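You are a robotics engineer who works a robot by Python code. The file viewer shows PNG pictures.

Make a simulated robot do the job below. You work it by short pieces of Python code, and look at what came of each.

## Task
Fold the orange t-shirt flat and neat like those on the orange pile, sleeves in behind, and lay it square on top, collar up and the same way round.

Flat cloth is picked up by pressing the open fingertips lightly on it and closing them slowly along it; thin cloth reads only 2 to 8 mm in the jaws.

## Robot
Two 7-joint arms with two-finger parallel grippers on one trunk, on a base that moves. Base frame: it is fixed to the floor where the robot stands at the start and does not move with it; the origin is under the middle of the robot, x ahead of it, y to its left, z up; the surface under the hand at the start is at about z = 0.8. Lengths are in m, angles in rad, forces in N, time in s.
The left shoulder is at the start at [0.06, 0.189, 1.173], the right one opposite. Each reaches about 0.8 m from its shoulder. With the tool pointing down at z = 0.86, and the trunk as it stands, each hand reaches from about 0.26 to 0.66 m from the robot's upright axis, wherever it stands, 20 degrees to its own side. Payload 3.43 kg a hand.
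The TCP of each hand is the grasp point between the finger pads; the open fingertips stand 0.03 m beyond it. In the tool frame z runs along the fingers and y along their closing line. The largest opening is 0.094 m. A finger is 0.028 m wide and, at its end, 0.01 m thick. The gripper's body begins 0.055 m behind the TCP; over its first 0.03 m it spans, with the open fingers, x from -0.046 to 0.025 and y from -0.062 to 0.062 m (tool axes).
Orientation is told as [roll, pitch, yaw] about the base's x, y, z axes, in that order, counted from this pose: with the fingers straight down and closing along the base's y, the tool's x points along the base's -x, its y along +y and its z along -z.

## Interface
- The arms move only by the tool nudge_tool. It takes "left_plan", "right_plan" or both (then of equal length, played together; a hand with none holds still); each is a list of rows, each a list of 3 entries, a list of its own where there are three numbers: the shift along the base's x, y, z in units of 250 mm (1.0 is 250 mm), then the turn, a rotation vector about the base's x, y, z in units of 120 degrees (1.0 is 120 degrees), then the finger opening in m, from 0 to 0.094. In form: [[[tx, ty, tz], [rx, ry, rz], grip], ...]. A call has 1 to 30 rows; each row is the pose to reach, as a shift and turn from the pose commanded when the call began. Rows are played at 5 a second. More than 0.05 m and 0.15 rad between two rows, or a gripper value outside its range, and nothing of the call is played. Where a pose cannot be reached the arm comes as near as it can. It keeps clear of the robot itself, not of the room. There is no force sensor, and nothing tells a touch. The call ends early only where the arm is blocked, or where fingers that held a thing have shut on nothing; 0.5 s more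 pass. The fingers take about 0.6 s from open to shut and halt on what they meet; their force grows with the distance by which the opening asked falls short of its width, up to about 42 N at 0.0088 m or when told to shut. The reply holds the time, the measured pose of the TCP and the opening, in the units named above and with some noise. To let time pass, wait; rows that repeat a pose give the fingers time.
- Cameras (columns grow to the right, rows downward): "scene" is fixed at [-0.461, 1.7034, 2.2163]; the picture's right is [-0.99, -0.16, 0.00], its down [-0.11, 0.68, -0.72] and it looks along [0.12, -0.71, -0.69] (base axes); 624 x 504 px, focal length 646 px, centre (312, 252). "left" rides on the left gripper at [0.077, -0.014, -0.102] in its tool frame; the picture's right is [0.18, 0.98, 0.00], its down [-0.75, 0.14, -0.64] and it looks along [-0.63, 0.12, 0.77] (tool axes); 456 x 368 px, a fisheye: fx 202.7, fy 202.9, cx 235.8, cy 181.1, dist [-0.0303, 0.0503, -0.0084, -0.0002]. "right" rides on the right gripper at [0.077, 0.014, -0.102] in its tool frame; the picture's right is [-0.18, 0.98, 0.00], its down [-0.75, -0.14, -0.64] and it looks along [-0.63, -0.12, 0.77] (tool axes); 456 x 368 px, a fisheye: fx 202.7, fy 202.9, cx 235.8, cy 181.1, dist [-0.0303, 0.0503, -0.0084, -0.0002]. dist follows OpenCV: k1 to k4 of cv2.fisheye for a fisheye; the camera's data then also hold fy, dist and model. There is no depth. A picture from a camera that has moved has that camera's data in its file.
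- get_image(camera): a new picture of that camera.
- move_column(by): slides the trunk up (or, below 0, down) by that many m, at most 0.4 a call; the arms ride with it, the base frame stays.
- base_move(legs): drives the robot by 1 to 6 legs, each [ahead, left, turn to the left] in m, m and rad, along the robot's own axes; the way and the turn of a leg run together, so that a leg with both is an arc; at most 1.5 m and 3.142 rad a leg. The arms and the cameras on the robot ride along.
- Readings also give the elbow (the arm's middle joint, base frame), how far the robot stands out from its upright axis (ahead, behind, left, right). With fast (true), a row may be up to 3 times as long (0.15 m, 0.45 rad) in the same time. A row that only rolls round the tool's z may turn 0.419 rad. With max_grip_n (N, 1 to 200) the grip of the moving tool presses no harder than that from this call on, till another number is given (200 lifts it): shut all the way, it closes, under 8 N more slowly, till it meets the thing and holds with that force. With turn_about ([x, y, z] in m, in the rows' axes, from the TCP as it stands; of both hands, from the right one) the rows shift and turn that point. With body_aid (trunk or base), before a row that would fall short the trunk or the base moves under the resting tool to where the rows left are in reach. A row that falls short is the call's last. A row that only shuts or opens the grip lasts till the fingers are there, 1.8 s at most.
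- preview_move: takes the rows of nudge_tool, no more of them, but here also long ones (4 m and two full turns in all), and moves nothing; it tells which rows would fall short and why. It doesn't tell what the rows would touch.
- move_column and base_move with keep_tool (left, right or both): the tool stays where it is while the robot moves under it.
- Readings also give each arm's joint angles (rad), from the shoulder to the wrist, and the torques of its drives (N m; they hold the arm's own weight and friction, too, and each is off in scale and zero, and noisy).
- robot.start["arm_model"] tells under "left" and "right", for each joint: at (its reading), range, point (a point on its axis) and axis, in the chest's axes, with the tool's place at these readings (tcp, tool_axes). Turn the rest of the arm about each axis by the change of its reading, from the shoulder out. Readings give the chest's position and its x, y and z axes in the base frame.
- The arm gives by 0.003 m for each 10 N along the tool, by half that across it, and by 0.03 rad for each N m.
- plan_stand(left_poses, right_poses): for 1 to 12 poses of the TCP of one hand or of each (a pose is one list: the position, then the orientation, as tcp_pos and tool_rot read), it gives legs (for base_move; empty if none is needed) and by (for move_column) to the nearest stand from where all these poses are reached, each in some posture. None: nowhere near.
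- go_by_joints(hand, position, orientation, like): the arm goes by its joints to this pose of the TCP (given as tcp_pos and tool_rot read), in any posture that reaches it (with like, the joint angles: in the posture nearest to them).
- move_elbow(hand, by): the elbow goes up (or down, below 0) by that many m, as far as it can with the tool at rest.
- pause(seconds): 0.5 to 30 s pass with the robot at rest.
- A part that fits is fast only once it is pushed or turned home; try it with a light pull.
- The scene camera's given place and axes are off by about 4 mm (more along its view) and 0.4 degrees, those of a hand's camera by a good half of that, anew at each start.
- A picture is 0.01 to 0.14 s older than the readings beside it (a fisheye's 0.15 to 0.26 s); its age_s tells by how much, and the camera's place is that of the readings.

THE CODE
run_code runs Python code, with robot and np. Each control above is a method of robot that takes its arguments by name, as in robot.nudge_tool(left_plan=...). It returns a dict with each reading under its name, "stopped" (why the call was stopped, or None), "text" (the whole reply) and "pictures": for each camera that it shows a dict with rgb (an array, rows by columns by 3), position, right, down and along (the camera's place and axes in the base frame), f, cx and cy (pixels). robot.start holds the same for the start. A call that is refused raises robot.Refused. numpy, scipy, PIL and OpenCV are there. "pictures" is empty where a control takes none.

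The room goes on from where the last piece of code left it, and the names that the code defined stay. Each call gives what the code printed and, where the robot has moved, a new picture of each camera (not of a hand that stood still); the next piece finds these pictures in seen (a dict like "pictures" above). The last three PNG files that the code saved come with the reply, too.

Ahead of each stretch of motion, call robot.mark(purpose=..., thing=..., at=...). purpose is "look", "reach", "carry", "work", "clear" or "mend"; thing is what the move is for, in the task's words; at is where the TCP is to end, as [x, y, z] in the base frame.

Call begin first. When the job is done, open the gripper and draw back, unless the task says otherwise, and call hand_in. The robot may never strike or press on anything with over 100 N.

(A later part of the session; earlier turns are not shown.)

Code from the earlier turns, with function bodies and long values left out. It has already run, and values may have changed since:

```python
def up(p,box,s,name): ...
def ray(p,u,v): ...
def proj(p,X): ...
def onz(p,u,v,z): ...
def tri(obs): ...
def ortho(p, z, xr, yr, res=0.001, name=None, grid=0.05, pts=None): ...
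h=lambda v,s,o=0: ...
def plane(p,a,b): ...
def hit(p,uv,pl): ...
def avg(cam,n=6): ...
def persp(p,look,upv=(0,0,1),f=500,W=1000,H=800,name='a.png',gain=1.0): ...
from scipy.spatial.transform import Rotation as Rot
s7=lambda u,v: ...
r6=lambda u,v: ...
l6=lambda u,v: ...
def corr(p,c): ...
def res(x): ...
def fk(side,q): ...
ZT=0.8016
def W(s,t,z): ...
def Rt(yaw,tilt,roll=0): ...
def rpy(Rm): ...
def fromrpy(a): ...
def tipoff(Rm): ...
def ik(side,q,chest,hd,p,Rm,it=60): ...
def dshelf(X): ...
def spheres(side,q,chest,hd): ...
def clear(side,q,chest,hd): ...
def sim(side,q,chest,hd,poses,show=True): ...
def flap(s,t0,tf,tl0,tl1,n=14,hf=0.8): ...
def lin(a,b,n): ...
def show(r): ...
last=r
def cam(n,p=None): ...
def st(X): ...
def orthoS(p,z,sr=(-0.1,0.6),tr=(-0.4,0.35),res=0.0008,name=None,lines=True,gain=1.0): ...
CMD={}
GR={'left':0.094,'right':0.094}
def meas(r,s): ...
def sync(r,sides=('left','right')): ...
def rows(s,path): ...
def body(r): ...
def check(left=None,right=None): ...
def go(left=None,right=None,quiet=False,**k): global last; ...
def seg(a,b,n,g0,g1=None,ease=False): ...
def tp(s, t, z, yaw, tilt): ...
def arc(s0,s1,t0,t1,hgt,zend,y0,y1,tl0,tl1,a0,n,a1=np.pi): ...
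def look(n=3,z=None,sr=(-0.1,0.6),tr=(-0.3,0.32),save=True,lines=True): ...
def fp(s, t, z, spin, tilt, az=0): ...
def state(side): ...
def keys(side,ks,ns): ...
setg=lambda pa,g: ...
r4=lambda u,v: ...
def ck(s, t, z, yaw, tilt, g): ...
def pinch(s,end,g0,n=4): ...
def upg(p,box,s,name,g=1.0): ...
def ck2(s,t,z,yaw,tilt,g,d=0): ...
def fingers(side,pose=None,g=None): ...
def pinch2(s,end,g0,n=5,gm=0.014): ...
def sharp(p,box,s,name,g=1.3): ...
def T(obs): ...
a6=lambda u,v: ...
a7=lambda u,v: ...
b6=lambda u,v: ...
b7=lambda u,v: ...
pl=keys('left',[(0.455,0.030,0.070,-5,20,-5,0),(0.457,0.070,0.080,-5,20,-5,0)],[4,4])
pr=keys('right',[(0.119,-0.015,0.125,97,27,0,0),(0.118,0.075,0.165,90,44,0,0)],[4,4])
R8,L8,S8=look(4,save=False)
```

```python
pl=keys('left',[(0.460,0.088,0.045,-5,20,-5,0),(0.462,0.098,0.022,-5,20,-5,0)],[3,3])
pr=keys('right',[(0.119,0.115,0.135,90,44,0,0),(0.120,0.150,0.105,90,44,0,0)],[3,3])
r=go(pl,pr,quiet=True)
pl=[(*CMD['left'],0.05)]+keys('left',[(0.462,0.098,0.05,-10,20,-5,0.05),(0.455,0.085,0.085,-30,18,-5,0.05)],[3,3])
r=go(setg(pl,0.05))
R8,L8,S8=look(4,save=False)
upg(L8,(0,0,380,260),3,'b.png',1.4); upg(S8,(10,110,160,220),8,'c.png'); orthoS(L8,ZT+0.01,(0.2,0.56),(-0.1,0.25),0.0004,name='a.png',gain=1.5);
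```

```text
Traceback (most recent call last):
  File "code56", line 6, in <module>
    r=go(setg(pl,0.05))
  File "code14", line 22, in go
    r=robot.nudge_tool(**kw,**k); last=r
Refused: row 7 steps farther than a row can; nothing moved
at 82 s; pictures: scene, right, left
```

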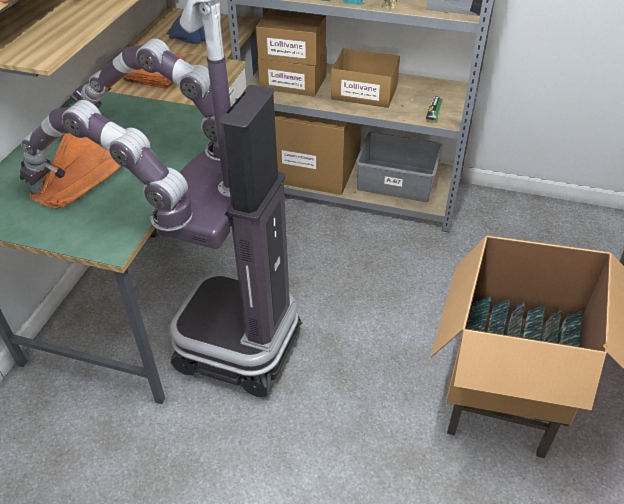

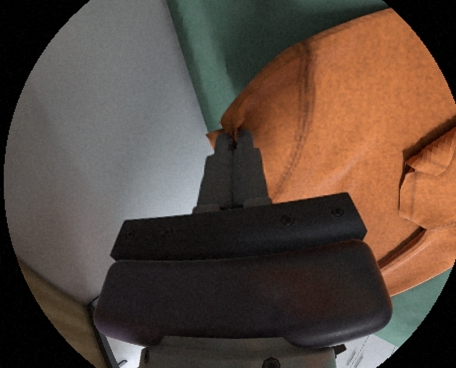

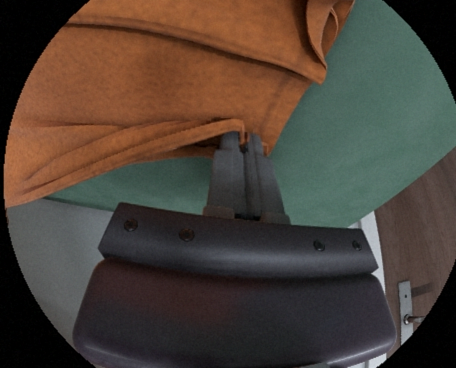

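```python
pl=[(*CMD['left'],0.05)]+keys('left',[(0.462,0.098,0.05,-10,20,-5,0.05),(0.455,0.085,0.085,-28,18,-5,0.05)],[3,4])
r=go(setg(pl,0.05))
R8,L8,S8=look(4,save=False)
upg(L8,(0,0,380,260),3,'b.png',1.4); upg(S8,(10,110,160,220),8,'c.png'); orthoS(L8,ZT+0.01,(0.2,0.56),(-0.1,0.25),0.0004,name='a.png',gain=1.5);
```

```text
left err mm [-0.9  0.1  1.2] rot [-0.     0.003  0.   ] open 0.05 q [-0.075, 0.599, 0.202, 1.29, 0.007, 0.738, -0.415] tq [0.09, -13.84, -10.21, -5.12, -0.02, -0.24, 0.08]
stopped None t 84.4 chest [0.1488 0.0858 1.0001] shelf [0.076, 0.059]
at 84 s; pictures: scene, left, b.png, c.png, a.png
```

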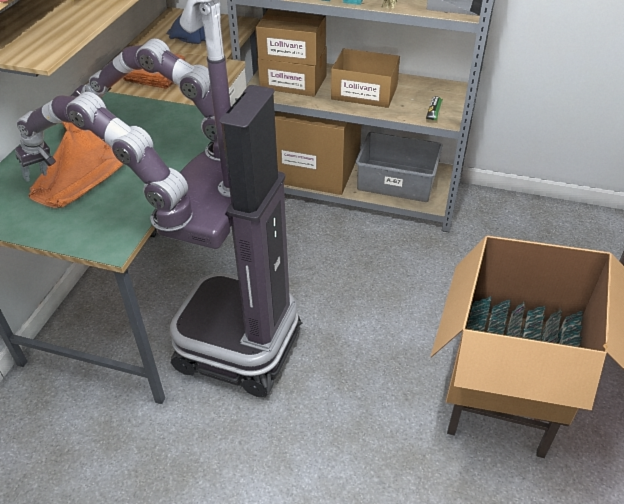

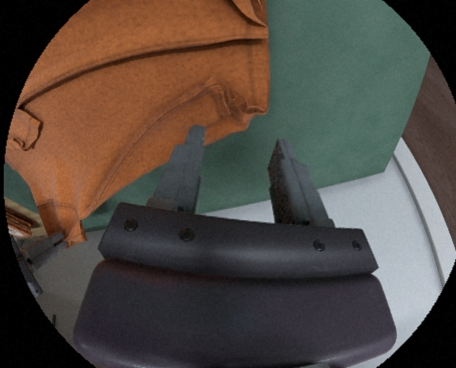

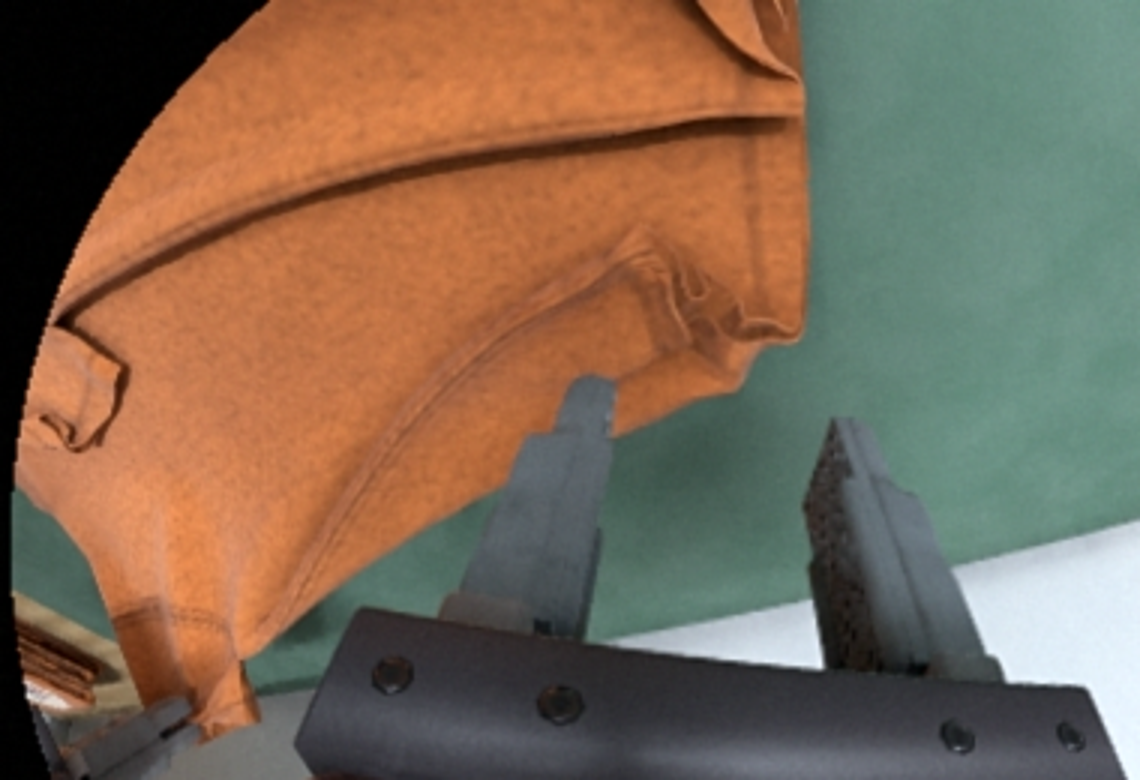

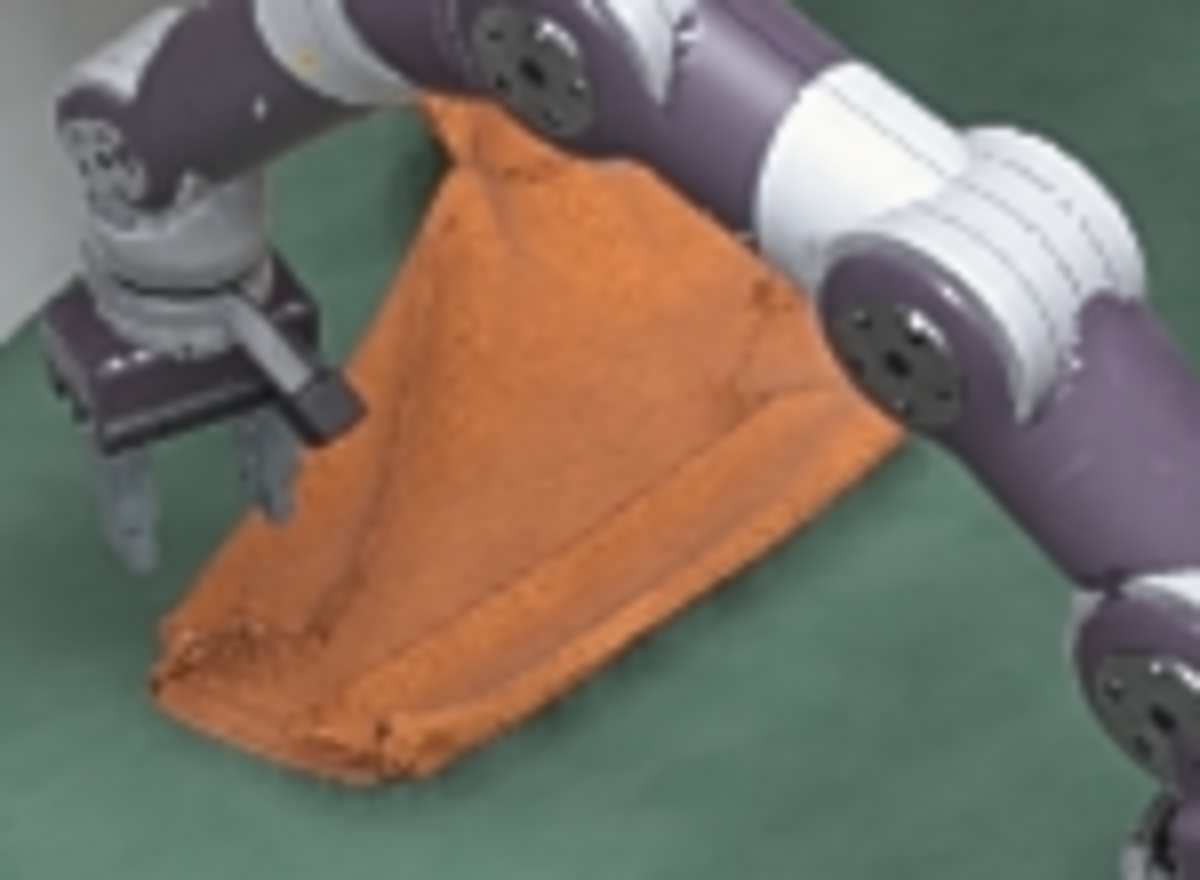

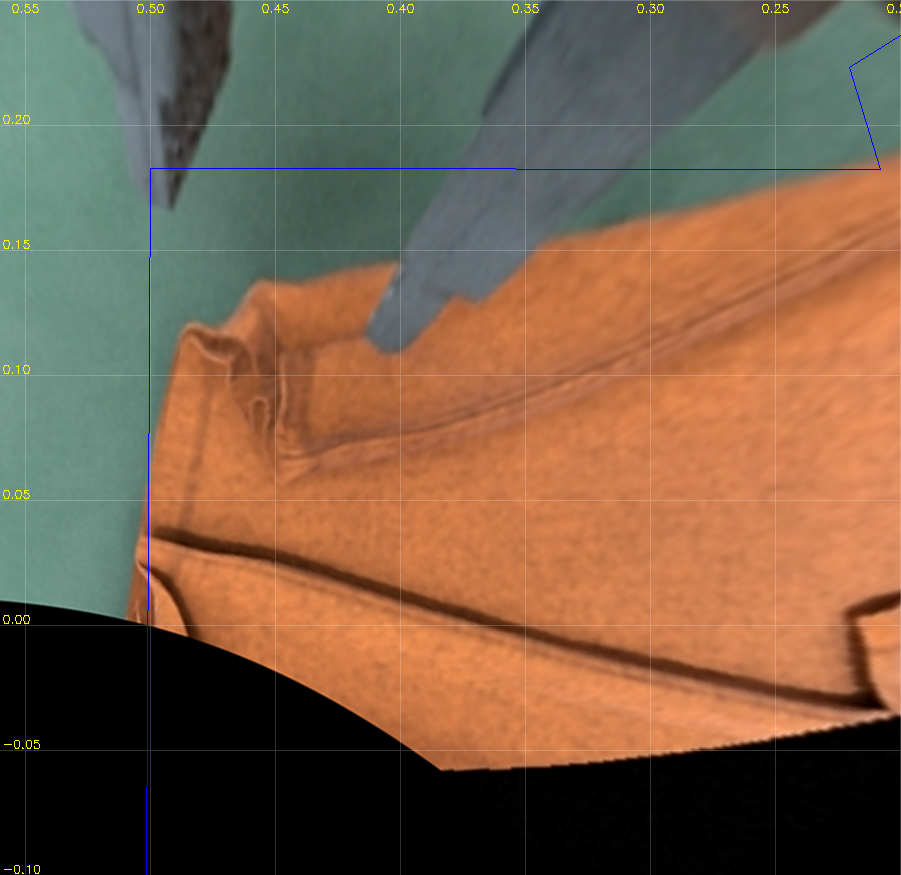

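```python
pl=keys('left',[(0.424,0.074,0.030,-78,5,0,0.046),(0.423,0.074,0.0105,-78,4,0,0.046)],[7,3])
check(pl)
robot.mark(purpose='mend',thing='orange t-shirt, grip the far seam edge',at=pl[-1][0].round(3).tolist())
r=go(pl)
R8,L8,S8=look(4,save=False)
sharp(L8,(140,50,340,210),6,'a.png',1.5); upg(S8,(10,110,160,220),8,'c.png')
```

```text
left max err 0.0037 min shelf 0.066 at 4/10 qend [-0.14  1.06 -0.21  1.29 -0.01  0.94 -1.21]
   max step 0.011 m 0.211 rad, rows 10
every row is in reach
Traceback (most recent call last):
  File "code58", line 5, in <module>
    r=go(pl)
  File "code14", line 22, in go
    r=robot.nudge_tool(**kw,**k); last=r
Refused: row 1 steps farther than a row can; nothing moved
at 84 s; pictures: scene
```

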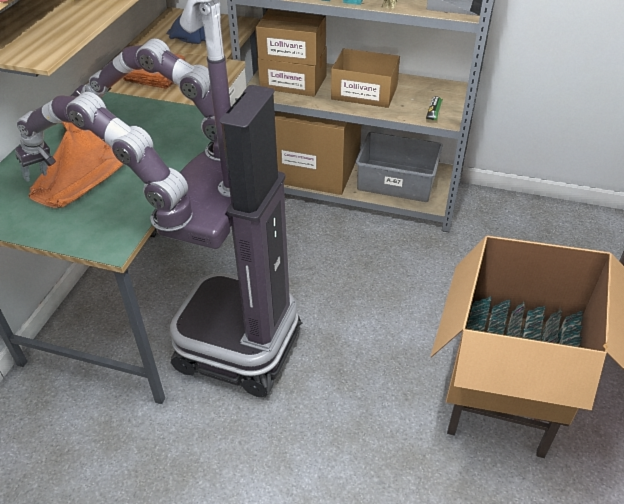

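```python
def limit(paths,dm=0.046,da=0.142):
    # re-time the paths together so that no row is too long
    sides=[s for s in paths if paths[s]]; n=len(paths[sides[0]])
    seqs={s:[(CMD[s][0],CMD[s][1],GR[s])]+list(paths[s]) for s in sides}
    need=np.array([max(max(np.linalg.norm(q[i+1][0]-q[i][0])/dm,Rot.from_matrix(q[i+1][1]@q[i][1].T).magnitude()/da) for q in seqs.values()) for i in range(n)])
    if need.max()<=1.04: return paths
    Tc=np.r_[0,np.cumsum(np.maximum(need,1))]; N=int(np.ceil(Tc[-1])); out={s:[] for s in sides}
    for u in np.interp(np.linspace(0,Tc[-1],N+1)[1:],Tc,np.arange(n+1)):
        i=min(int(u),n-1); k=u-i
        for s in sides:
            a,b=seqs[s][i],seqs[s][i+1]; rv=Rot.from_matrix(b[1]@a[1].T).as_rotvec()
            out[s].append((a[0]+(b[0]-a[0])*k,Rot.from_rotvec(rv*k).as_matrix()@a[1],a[2]+(b[2]-a[2])*k if i>0 else b[2]))
    return out
go0=go
def go(left=None,right=None,quiet=False,**k):
    p=limit({'left':left,'right':right}); l,rr=p.get('left'),p.get('right'); n=len(l or rr)
    for i in range(0,n,30):
        r=go0(l[i:i+30] if l else None,rr[i:i+30] if rr else None,quiet or i+30<n,**k)
        if r['stopped']: break
    return r
pl=keys('left',[(0.424,0.074,0.030,-78,7,0,0.046),(0.423,0.074,0.0108,-78,6,0,0.046)],[7,3])
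r=go(pl)
R8,L8,S8=look(4,save=False)
sharp(L8,(140,50,340,210),6,'a.png',1.5); upg(S8,(10,110,160,220),8,'c.png')
```

```text
left err mm [-0.6 -0.1  1.3] rot [-0.001  0.005 -0.004] open 0.046 q [-0.143, 0.843, 0.169, 1.107, -0.016, 0.92, -1.213] tq [0.43, -15.92, -9.81, -4.36, 0.0, -0.07, 0.02]
stopped None t 87.5 chest [0.1489 0.0856 1.0001] shelf [0.079, 0.059]
at 88 s; pictures: scene, left, a.png, c.png
```

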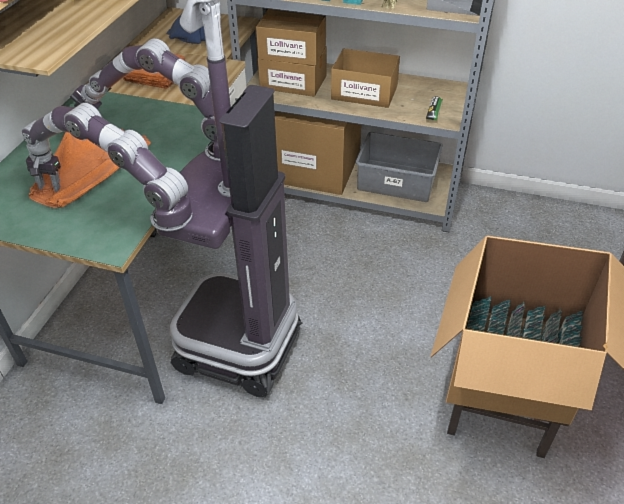

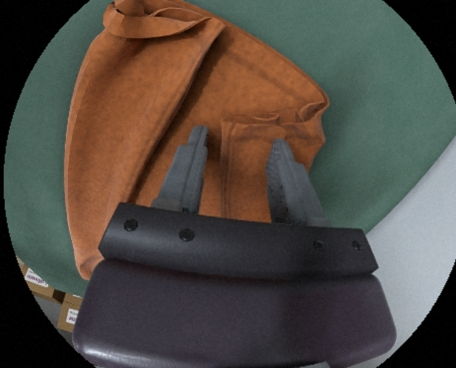

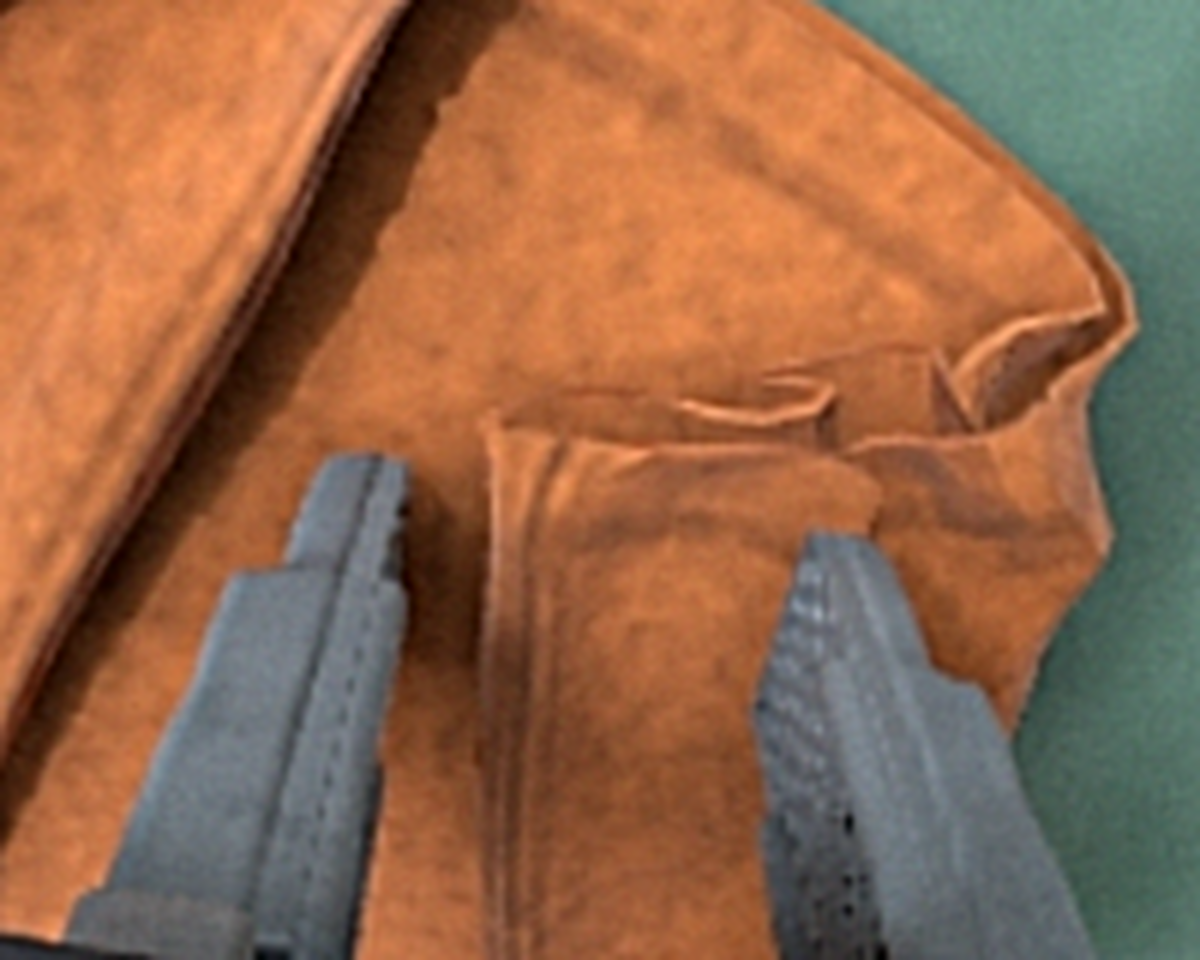

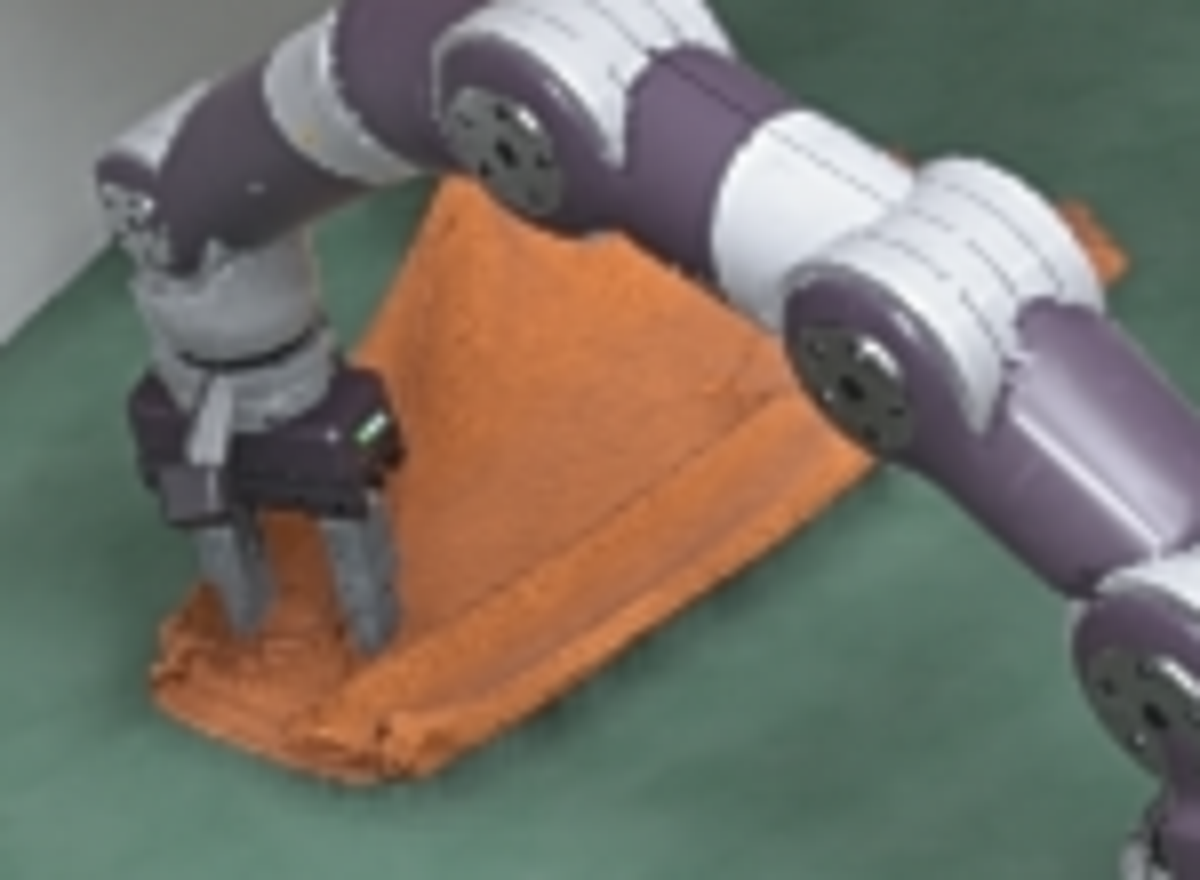

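```python
pl=keys('left',[(0.424,0.075,0.0078,-78,2.5,0,0.044)],[2]); print(fingers('left',pl[-1],0.044))
check(pl)
```

```text
[[0.4286, 0.0965, 0.0087], [0.4194, 0.0535, 0.0069]]
left max err 0.0088 min shelf 0.078 at 0/2 qend [-0.14  1.12 -0.33  1.35 -0.01  0.94 -1.22]
   max step 0.002 m 0.031 rad, rows 2
every row is in reach
at 88 s; pictures: scene
```

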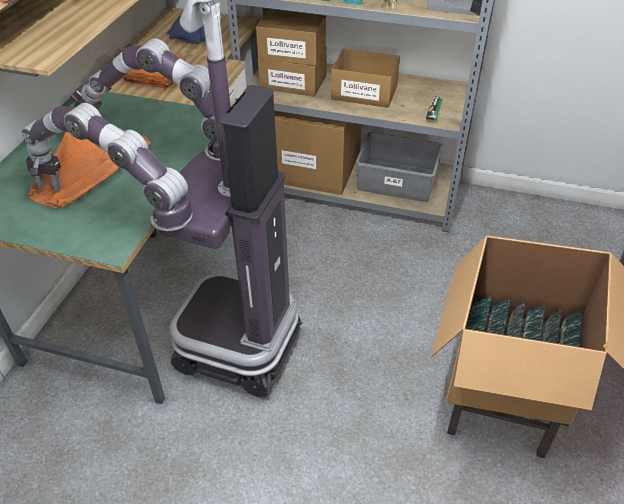

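```python
e0=fp(0.424,0.076,0.0064,-78,3); e1=fp(0.4225,0.069,0.0064,-78,3)
pl=seg(CMD['left'],e0,2,0.046)+[(e0[0]+(e1[0]-e0[0])*k,e0[1],g) for k,g in ((0.2,0.038),(0.4,0.030),(0.6,0.022),(0.8,0.014),(1,0.0))]
r=go(pl)
pl=keys('left',[(0.432,0.074,0.036,-78,10,0,0)],[3]); pr=keys('right',[(0.122,0.135,0.118,90,44,0,0)],[3])
r=go(pl,pr)
R8,L8,S8=look(4,save=False)
sharp(L8,(100,30,360,210),5,'a.png',1.5); upg(S8,(10,110,160,220),8,'c.png')
```

```text
left err mm [-0.3 -0.1  3.2] rot [ 0.004 -0.005  0.004] open 0.004 q [-0.145, 0.908, 0.099, 1.108, -0.016, 0.97, -1.204] tq [-0.2, -13.19, -8.18, -3.38, 0.18, 0.44, 0.06]
stopped None t 89.3 chest [0.1484 0.0857 1.0042] shelf [0.078, 0.059]
left err mm [-0.8 -0.7  1.6] rot [-0.002  0.004  0.003] open 0.004 q [-0.131, 0.768, 0.141, 1.23, -0.028, 0.829, -1.21] tq [0.24, -15.08, -10.49, -5.08, -0.11, -0.13, 0.06]
right err mm [-0.9 -0.4 -0.1] rot [0.005 0.001 0.002] open 0.004 q [-0.002, 0.358, 0.536, 1.326, 0.031, 0.154, -1.6] tq [-0.06, -13.96, -11.59, -5.82, 0.18, -0.83, 0.06]
stopped None t 90.6 chest [0.1484 0.0857 1.0041] shelf [0.071, 0.057]
at 91 s; pictures: scene, right, left, a.png, c.png
```

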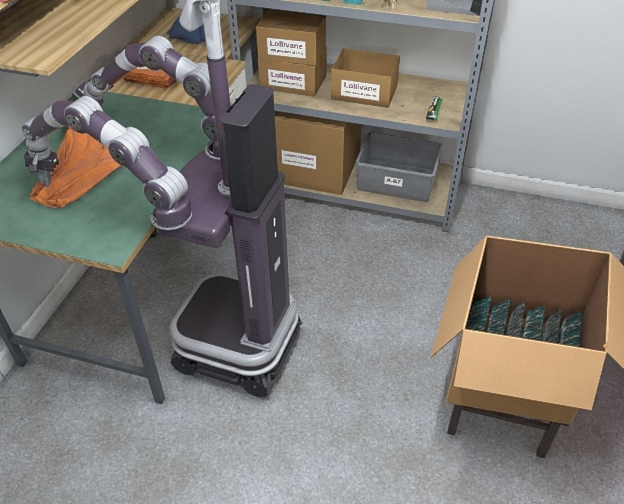

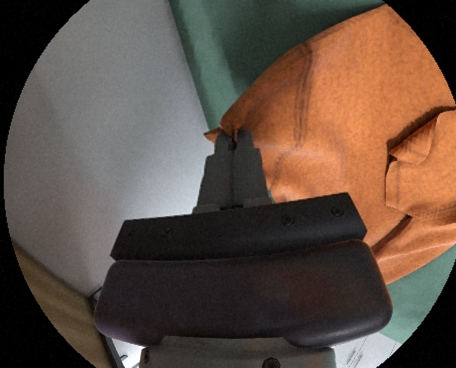

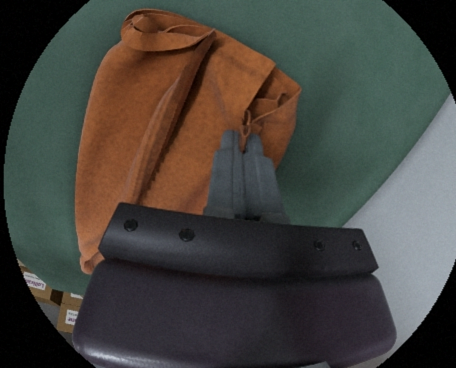

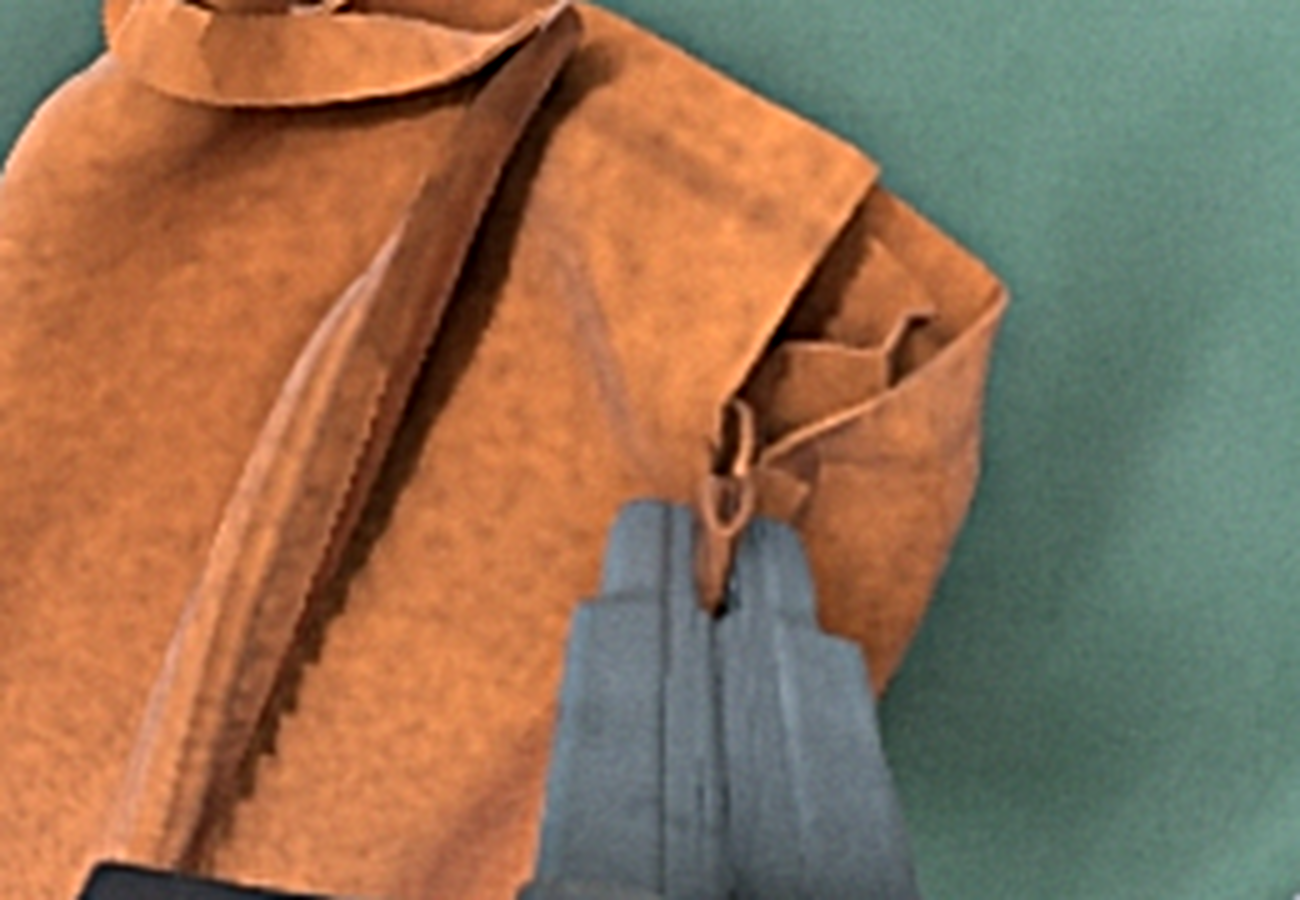

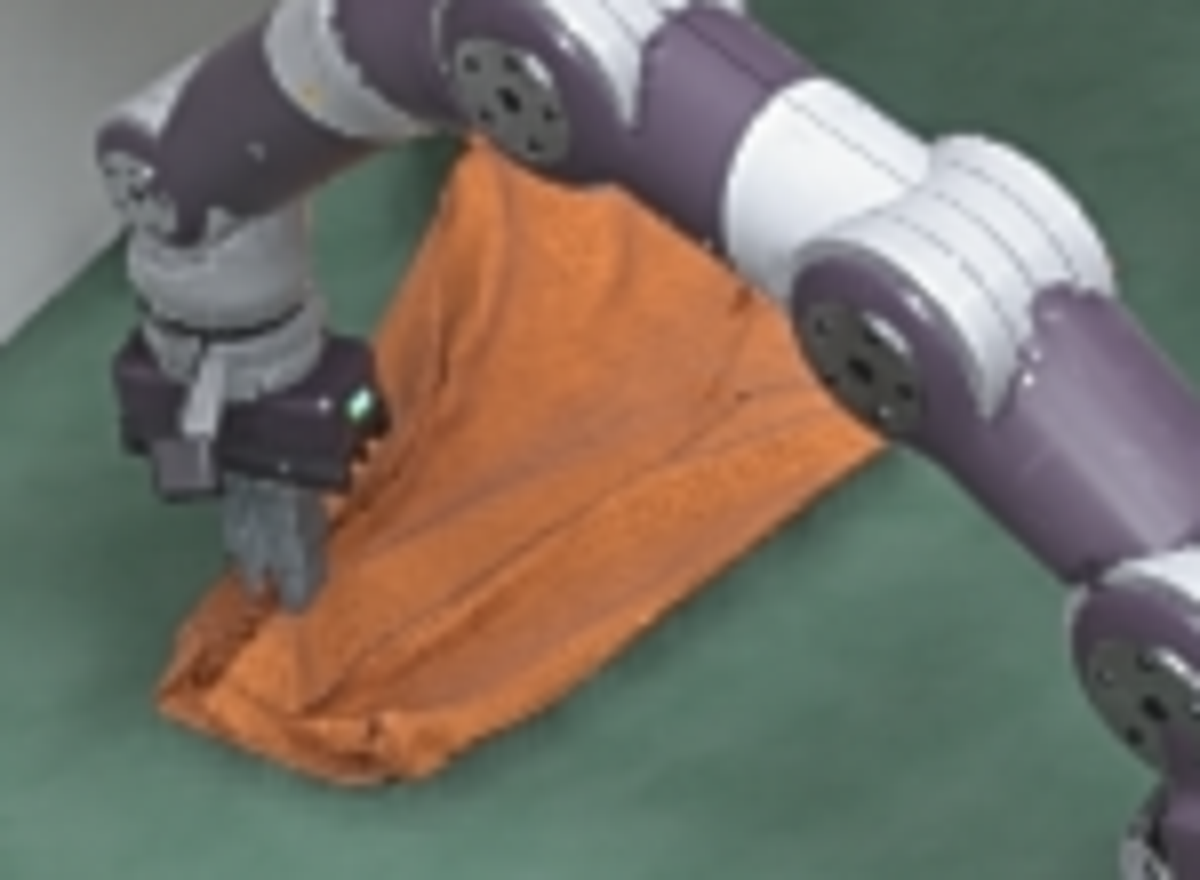

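```python
pl=keys('left',[(0.428,0.070,0.018,-78,7,0,0)],[2]); e=pl[-1]
pl+=[(e[0],e[1],0.013),(e[0],e[1],0.013),(e[0],e[1],0.0)]
r=go(pl)
R8,L8,S8=look(4,save=False)
sharp(L8,(100,30,360,210),5,'a.png',1.5); upg(S8,(10,110,160,220),8,'c.png')
```

```text
left err mm [-0.3 -0.4  1. ] rot [0.003 0.003 0.004] open 0.0045 q [-0.138, 0.826, 0.134, 1.187, -0.024, 0.873, -1.204] tq [-0.03, -15.6, -10.04, -4.61, -0.02, -0.06, 0.05]
stopped None t 96.9 chest [0.1486 0.0857 1.0042] shelf [0.074, 0.057]
at 97 s; pictures: scene, left, a.png, c.png
```

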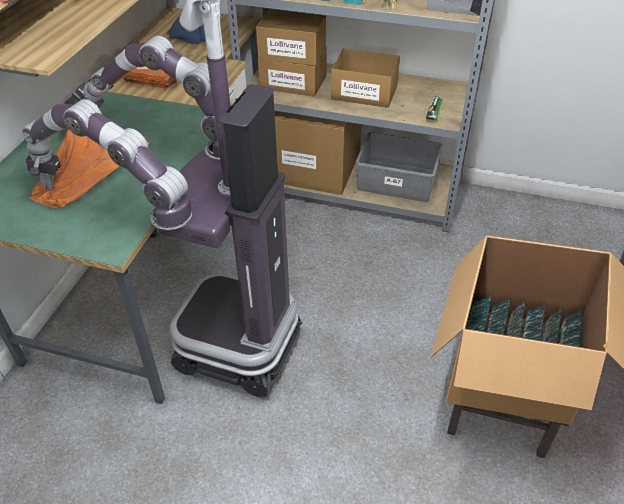

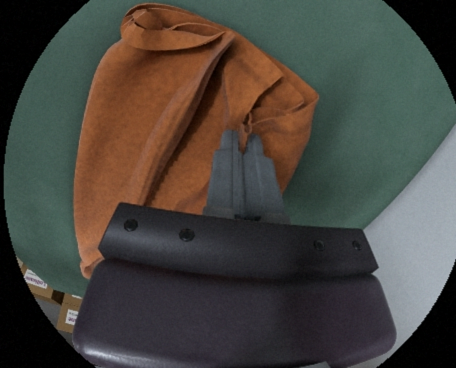

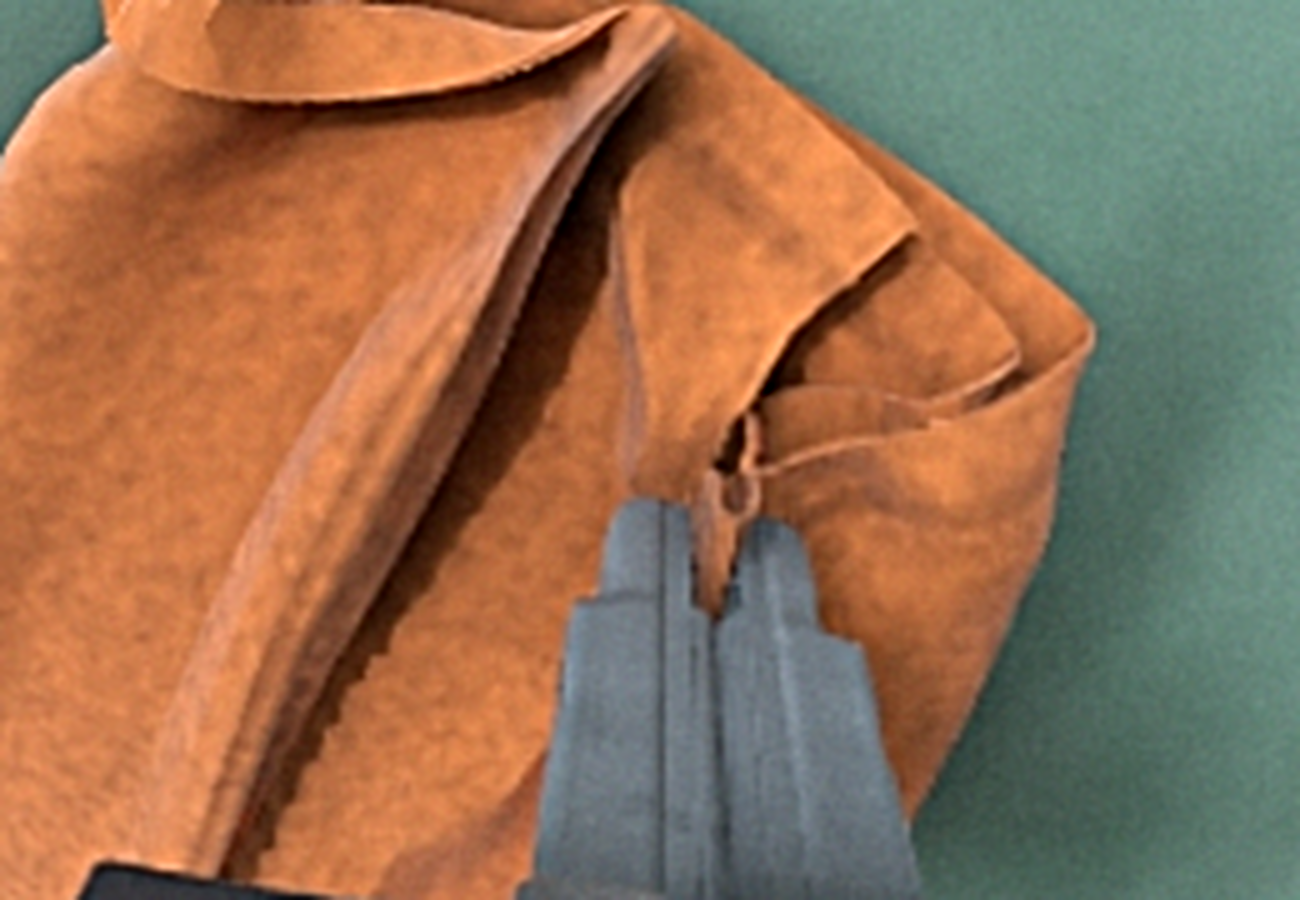

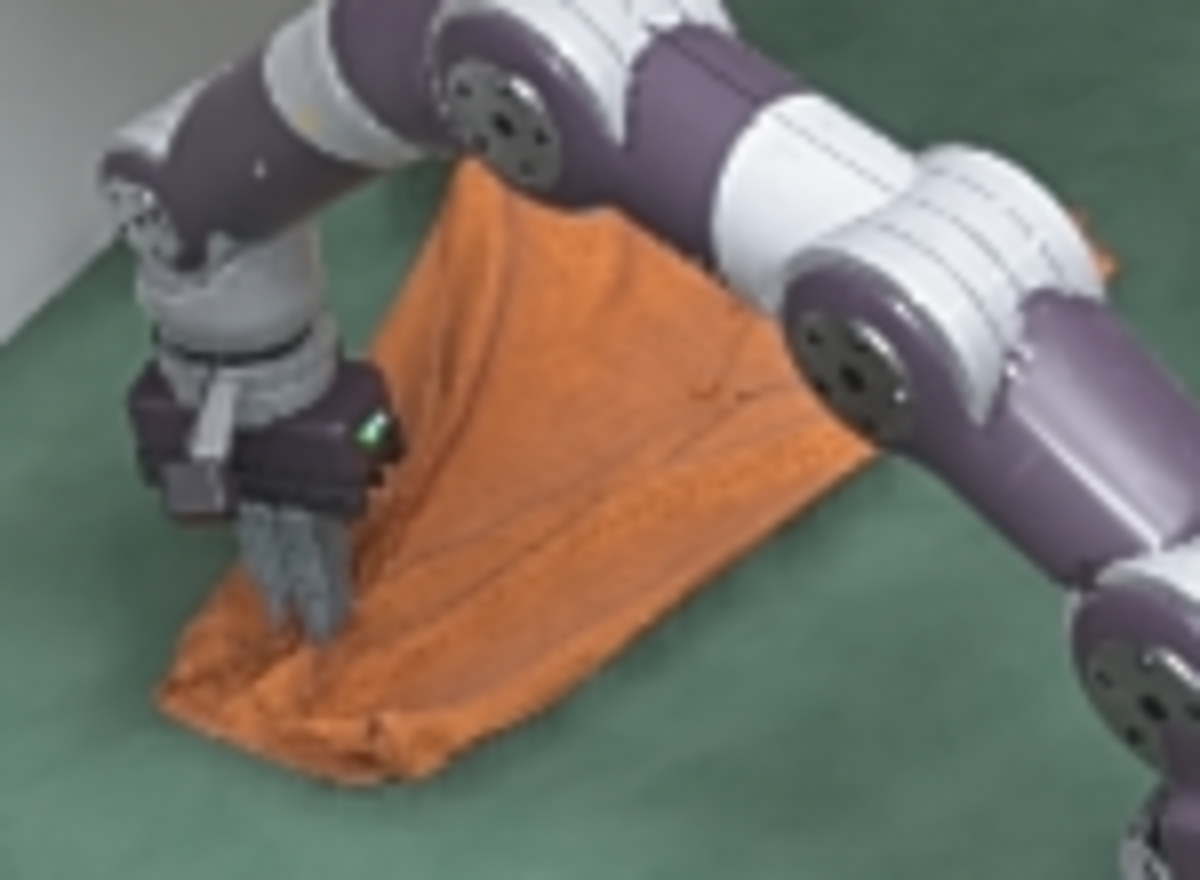

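```python
e=CMD['left']; r=go([(e[0],e[1],0.036)])
R8,L8,S8=look(4,save=False)
sharp(L8,(100,30,360,210),5,'a.png',1.5); upg(S8,(10,110,160,220),8,'c.png')
```

```text
left err mm [-0.5  0.   1.1] rot [0.002 0.005 0.004] open 0.0365 q [-0.138, 0.826, 0.134, 1.189, -0.024, 0.874, -1.206] tq [0.07, -15.73, -10.06, -4.56, -0.05, -0.09, 0.04]
stopped None t 102.1 chest [0.1486 0.0857 1.0042] shelf [0.074, 0.057]
at 102 s; pictures: scene, left, a.png, c.png
```

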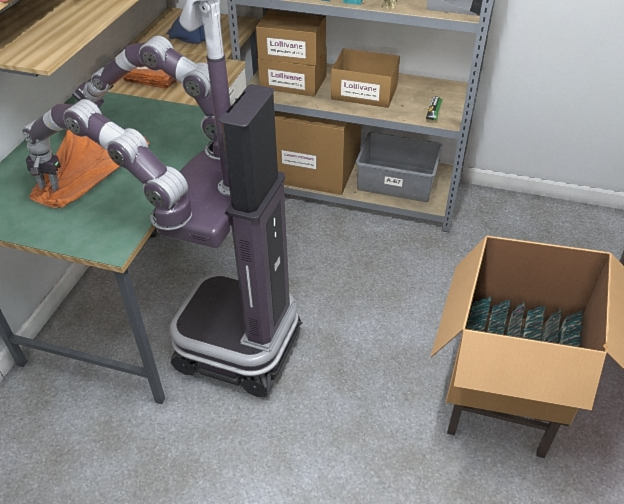

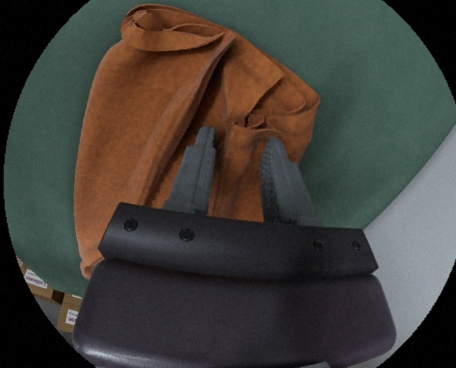

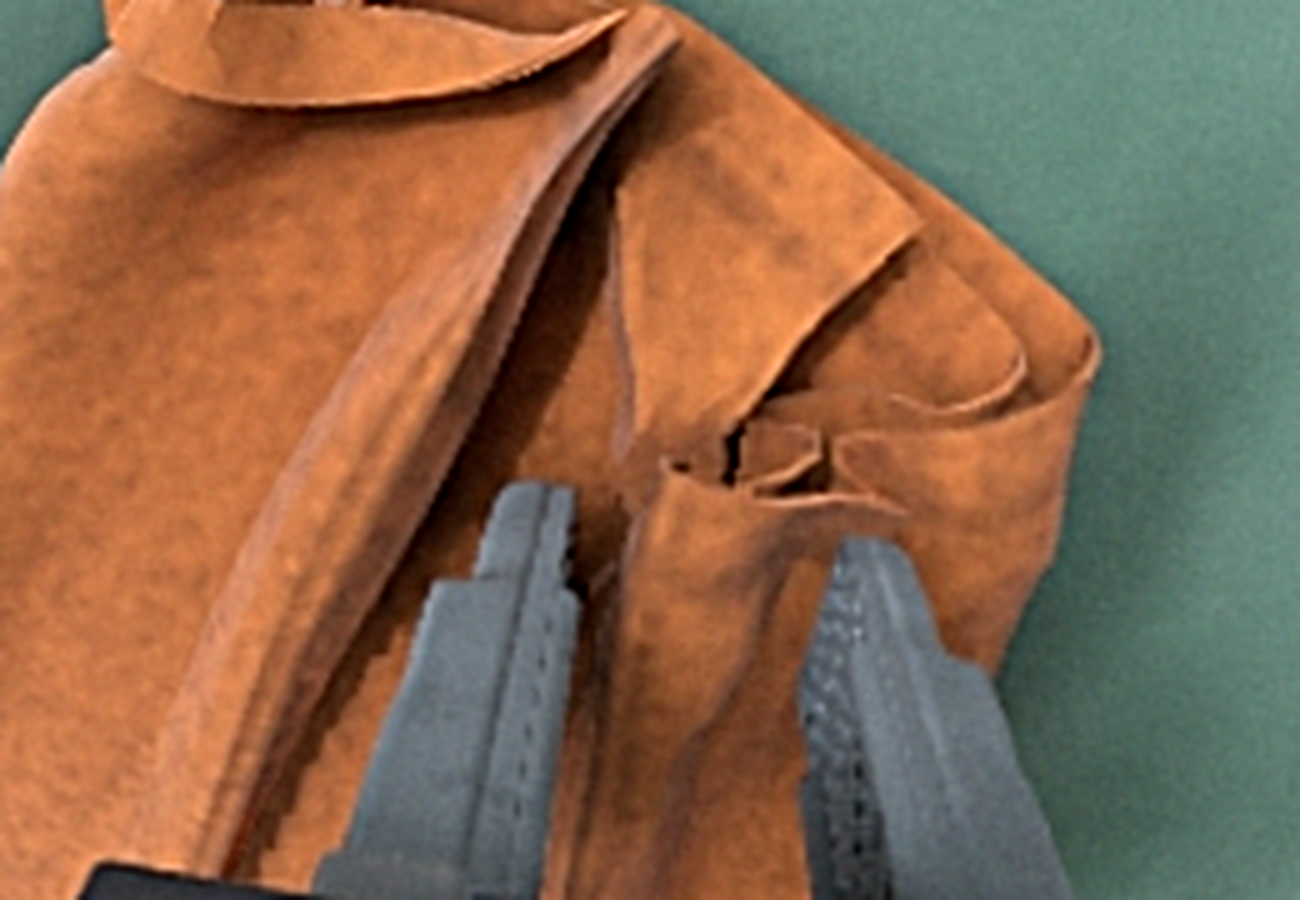

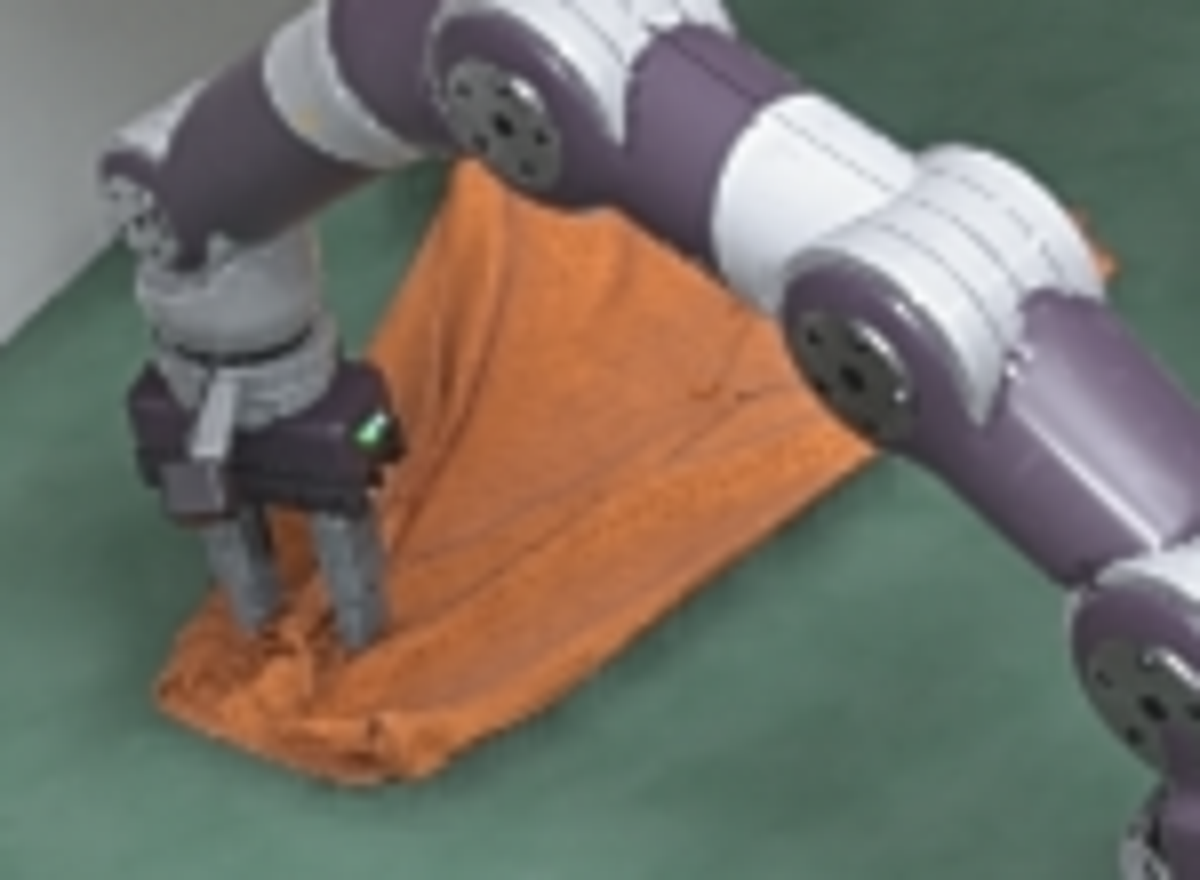

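```python
e=fp(0.426,0.069,0.0205,-78,7)
r=go([(e[0],e[1],0.028),(e[0],e[1],0.020),(e[0],e[1],0.014),(e[0],e[1],0.0)])
r=go(keys('left',[(0.432,0.080,0.042,-78,10,0,0)],[3]),keys('right',[(0.123,0.120,0.125,90,44,0,0)],[3]))
R8,L8,S8=look(4,save=False)
sharp(L8,(100,30,360,210),5,'a.png',1.5); upg(S8,(10,110,160,220),8,'c.png')
```

```text
left err mm [-0.5 -0.5  1.2] rot [0.001 0.003 0.004] open 0.0047 q [-0.141, 0.819, 0.134, 1.192, -0.023, 0.874, -1.203] tq [0.09, -15.75, -10.03, -4.64, -0.01, -0.09, 0.06]
stopped None t 108.5 chest [0.1486 0.0857 1.0042] shelf [0.073, 0.057]
left err mm [-0.6 -0.5  1.4] rot [0.001 0.004 0.002] open 0.0047 q [-0.131, 0.789, 0.124, 1.192, -0.03, 0.866, -1.211] tq [0.05, -15.45, -10.25, -5.25, -0.16, -0.24, 0.07]
right err mm [-1.7 -0.7 -0.2] rot [ 0.005 -0.001  0.002] open 0.004 q [-0.003, 0.29, 0.553, 1.389, 0.026, 0.14, -1.592] tq [-0.16, -13.18, -11.53, -5.71, 0.05, -0.81, 0.16]
stopped None t 109.5 chest [0.1483 0.0858 1.0041] shelf [0.068, 0.06]
at 110 s; pictures: scene, right, left, a.png, c.png
```

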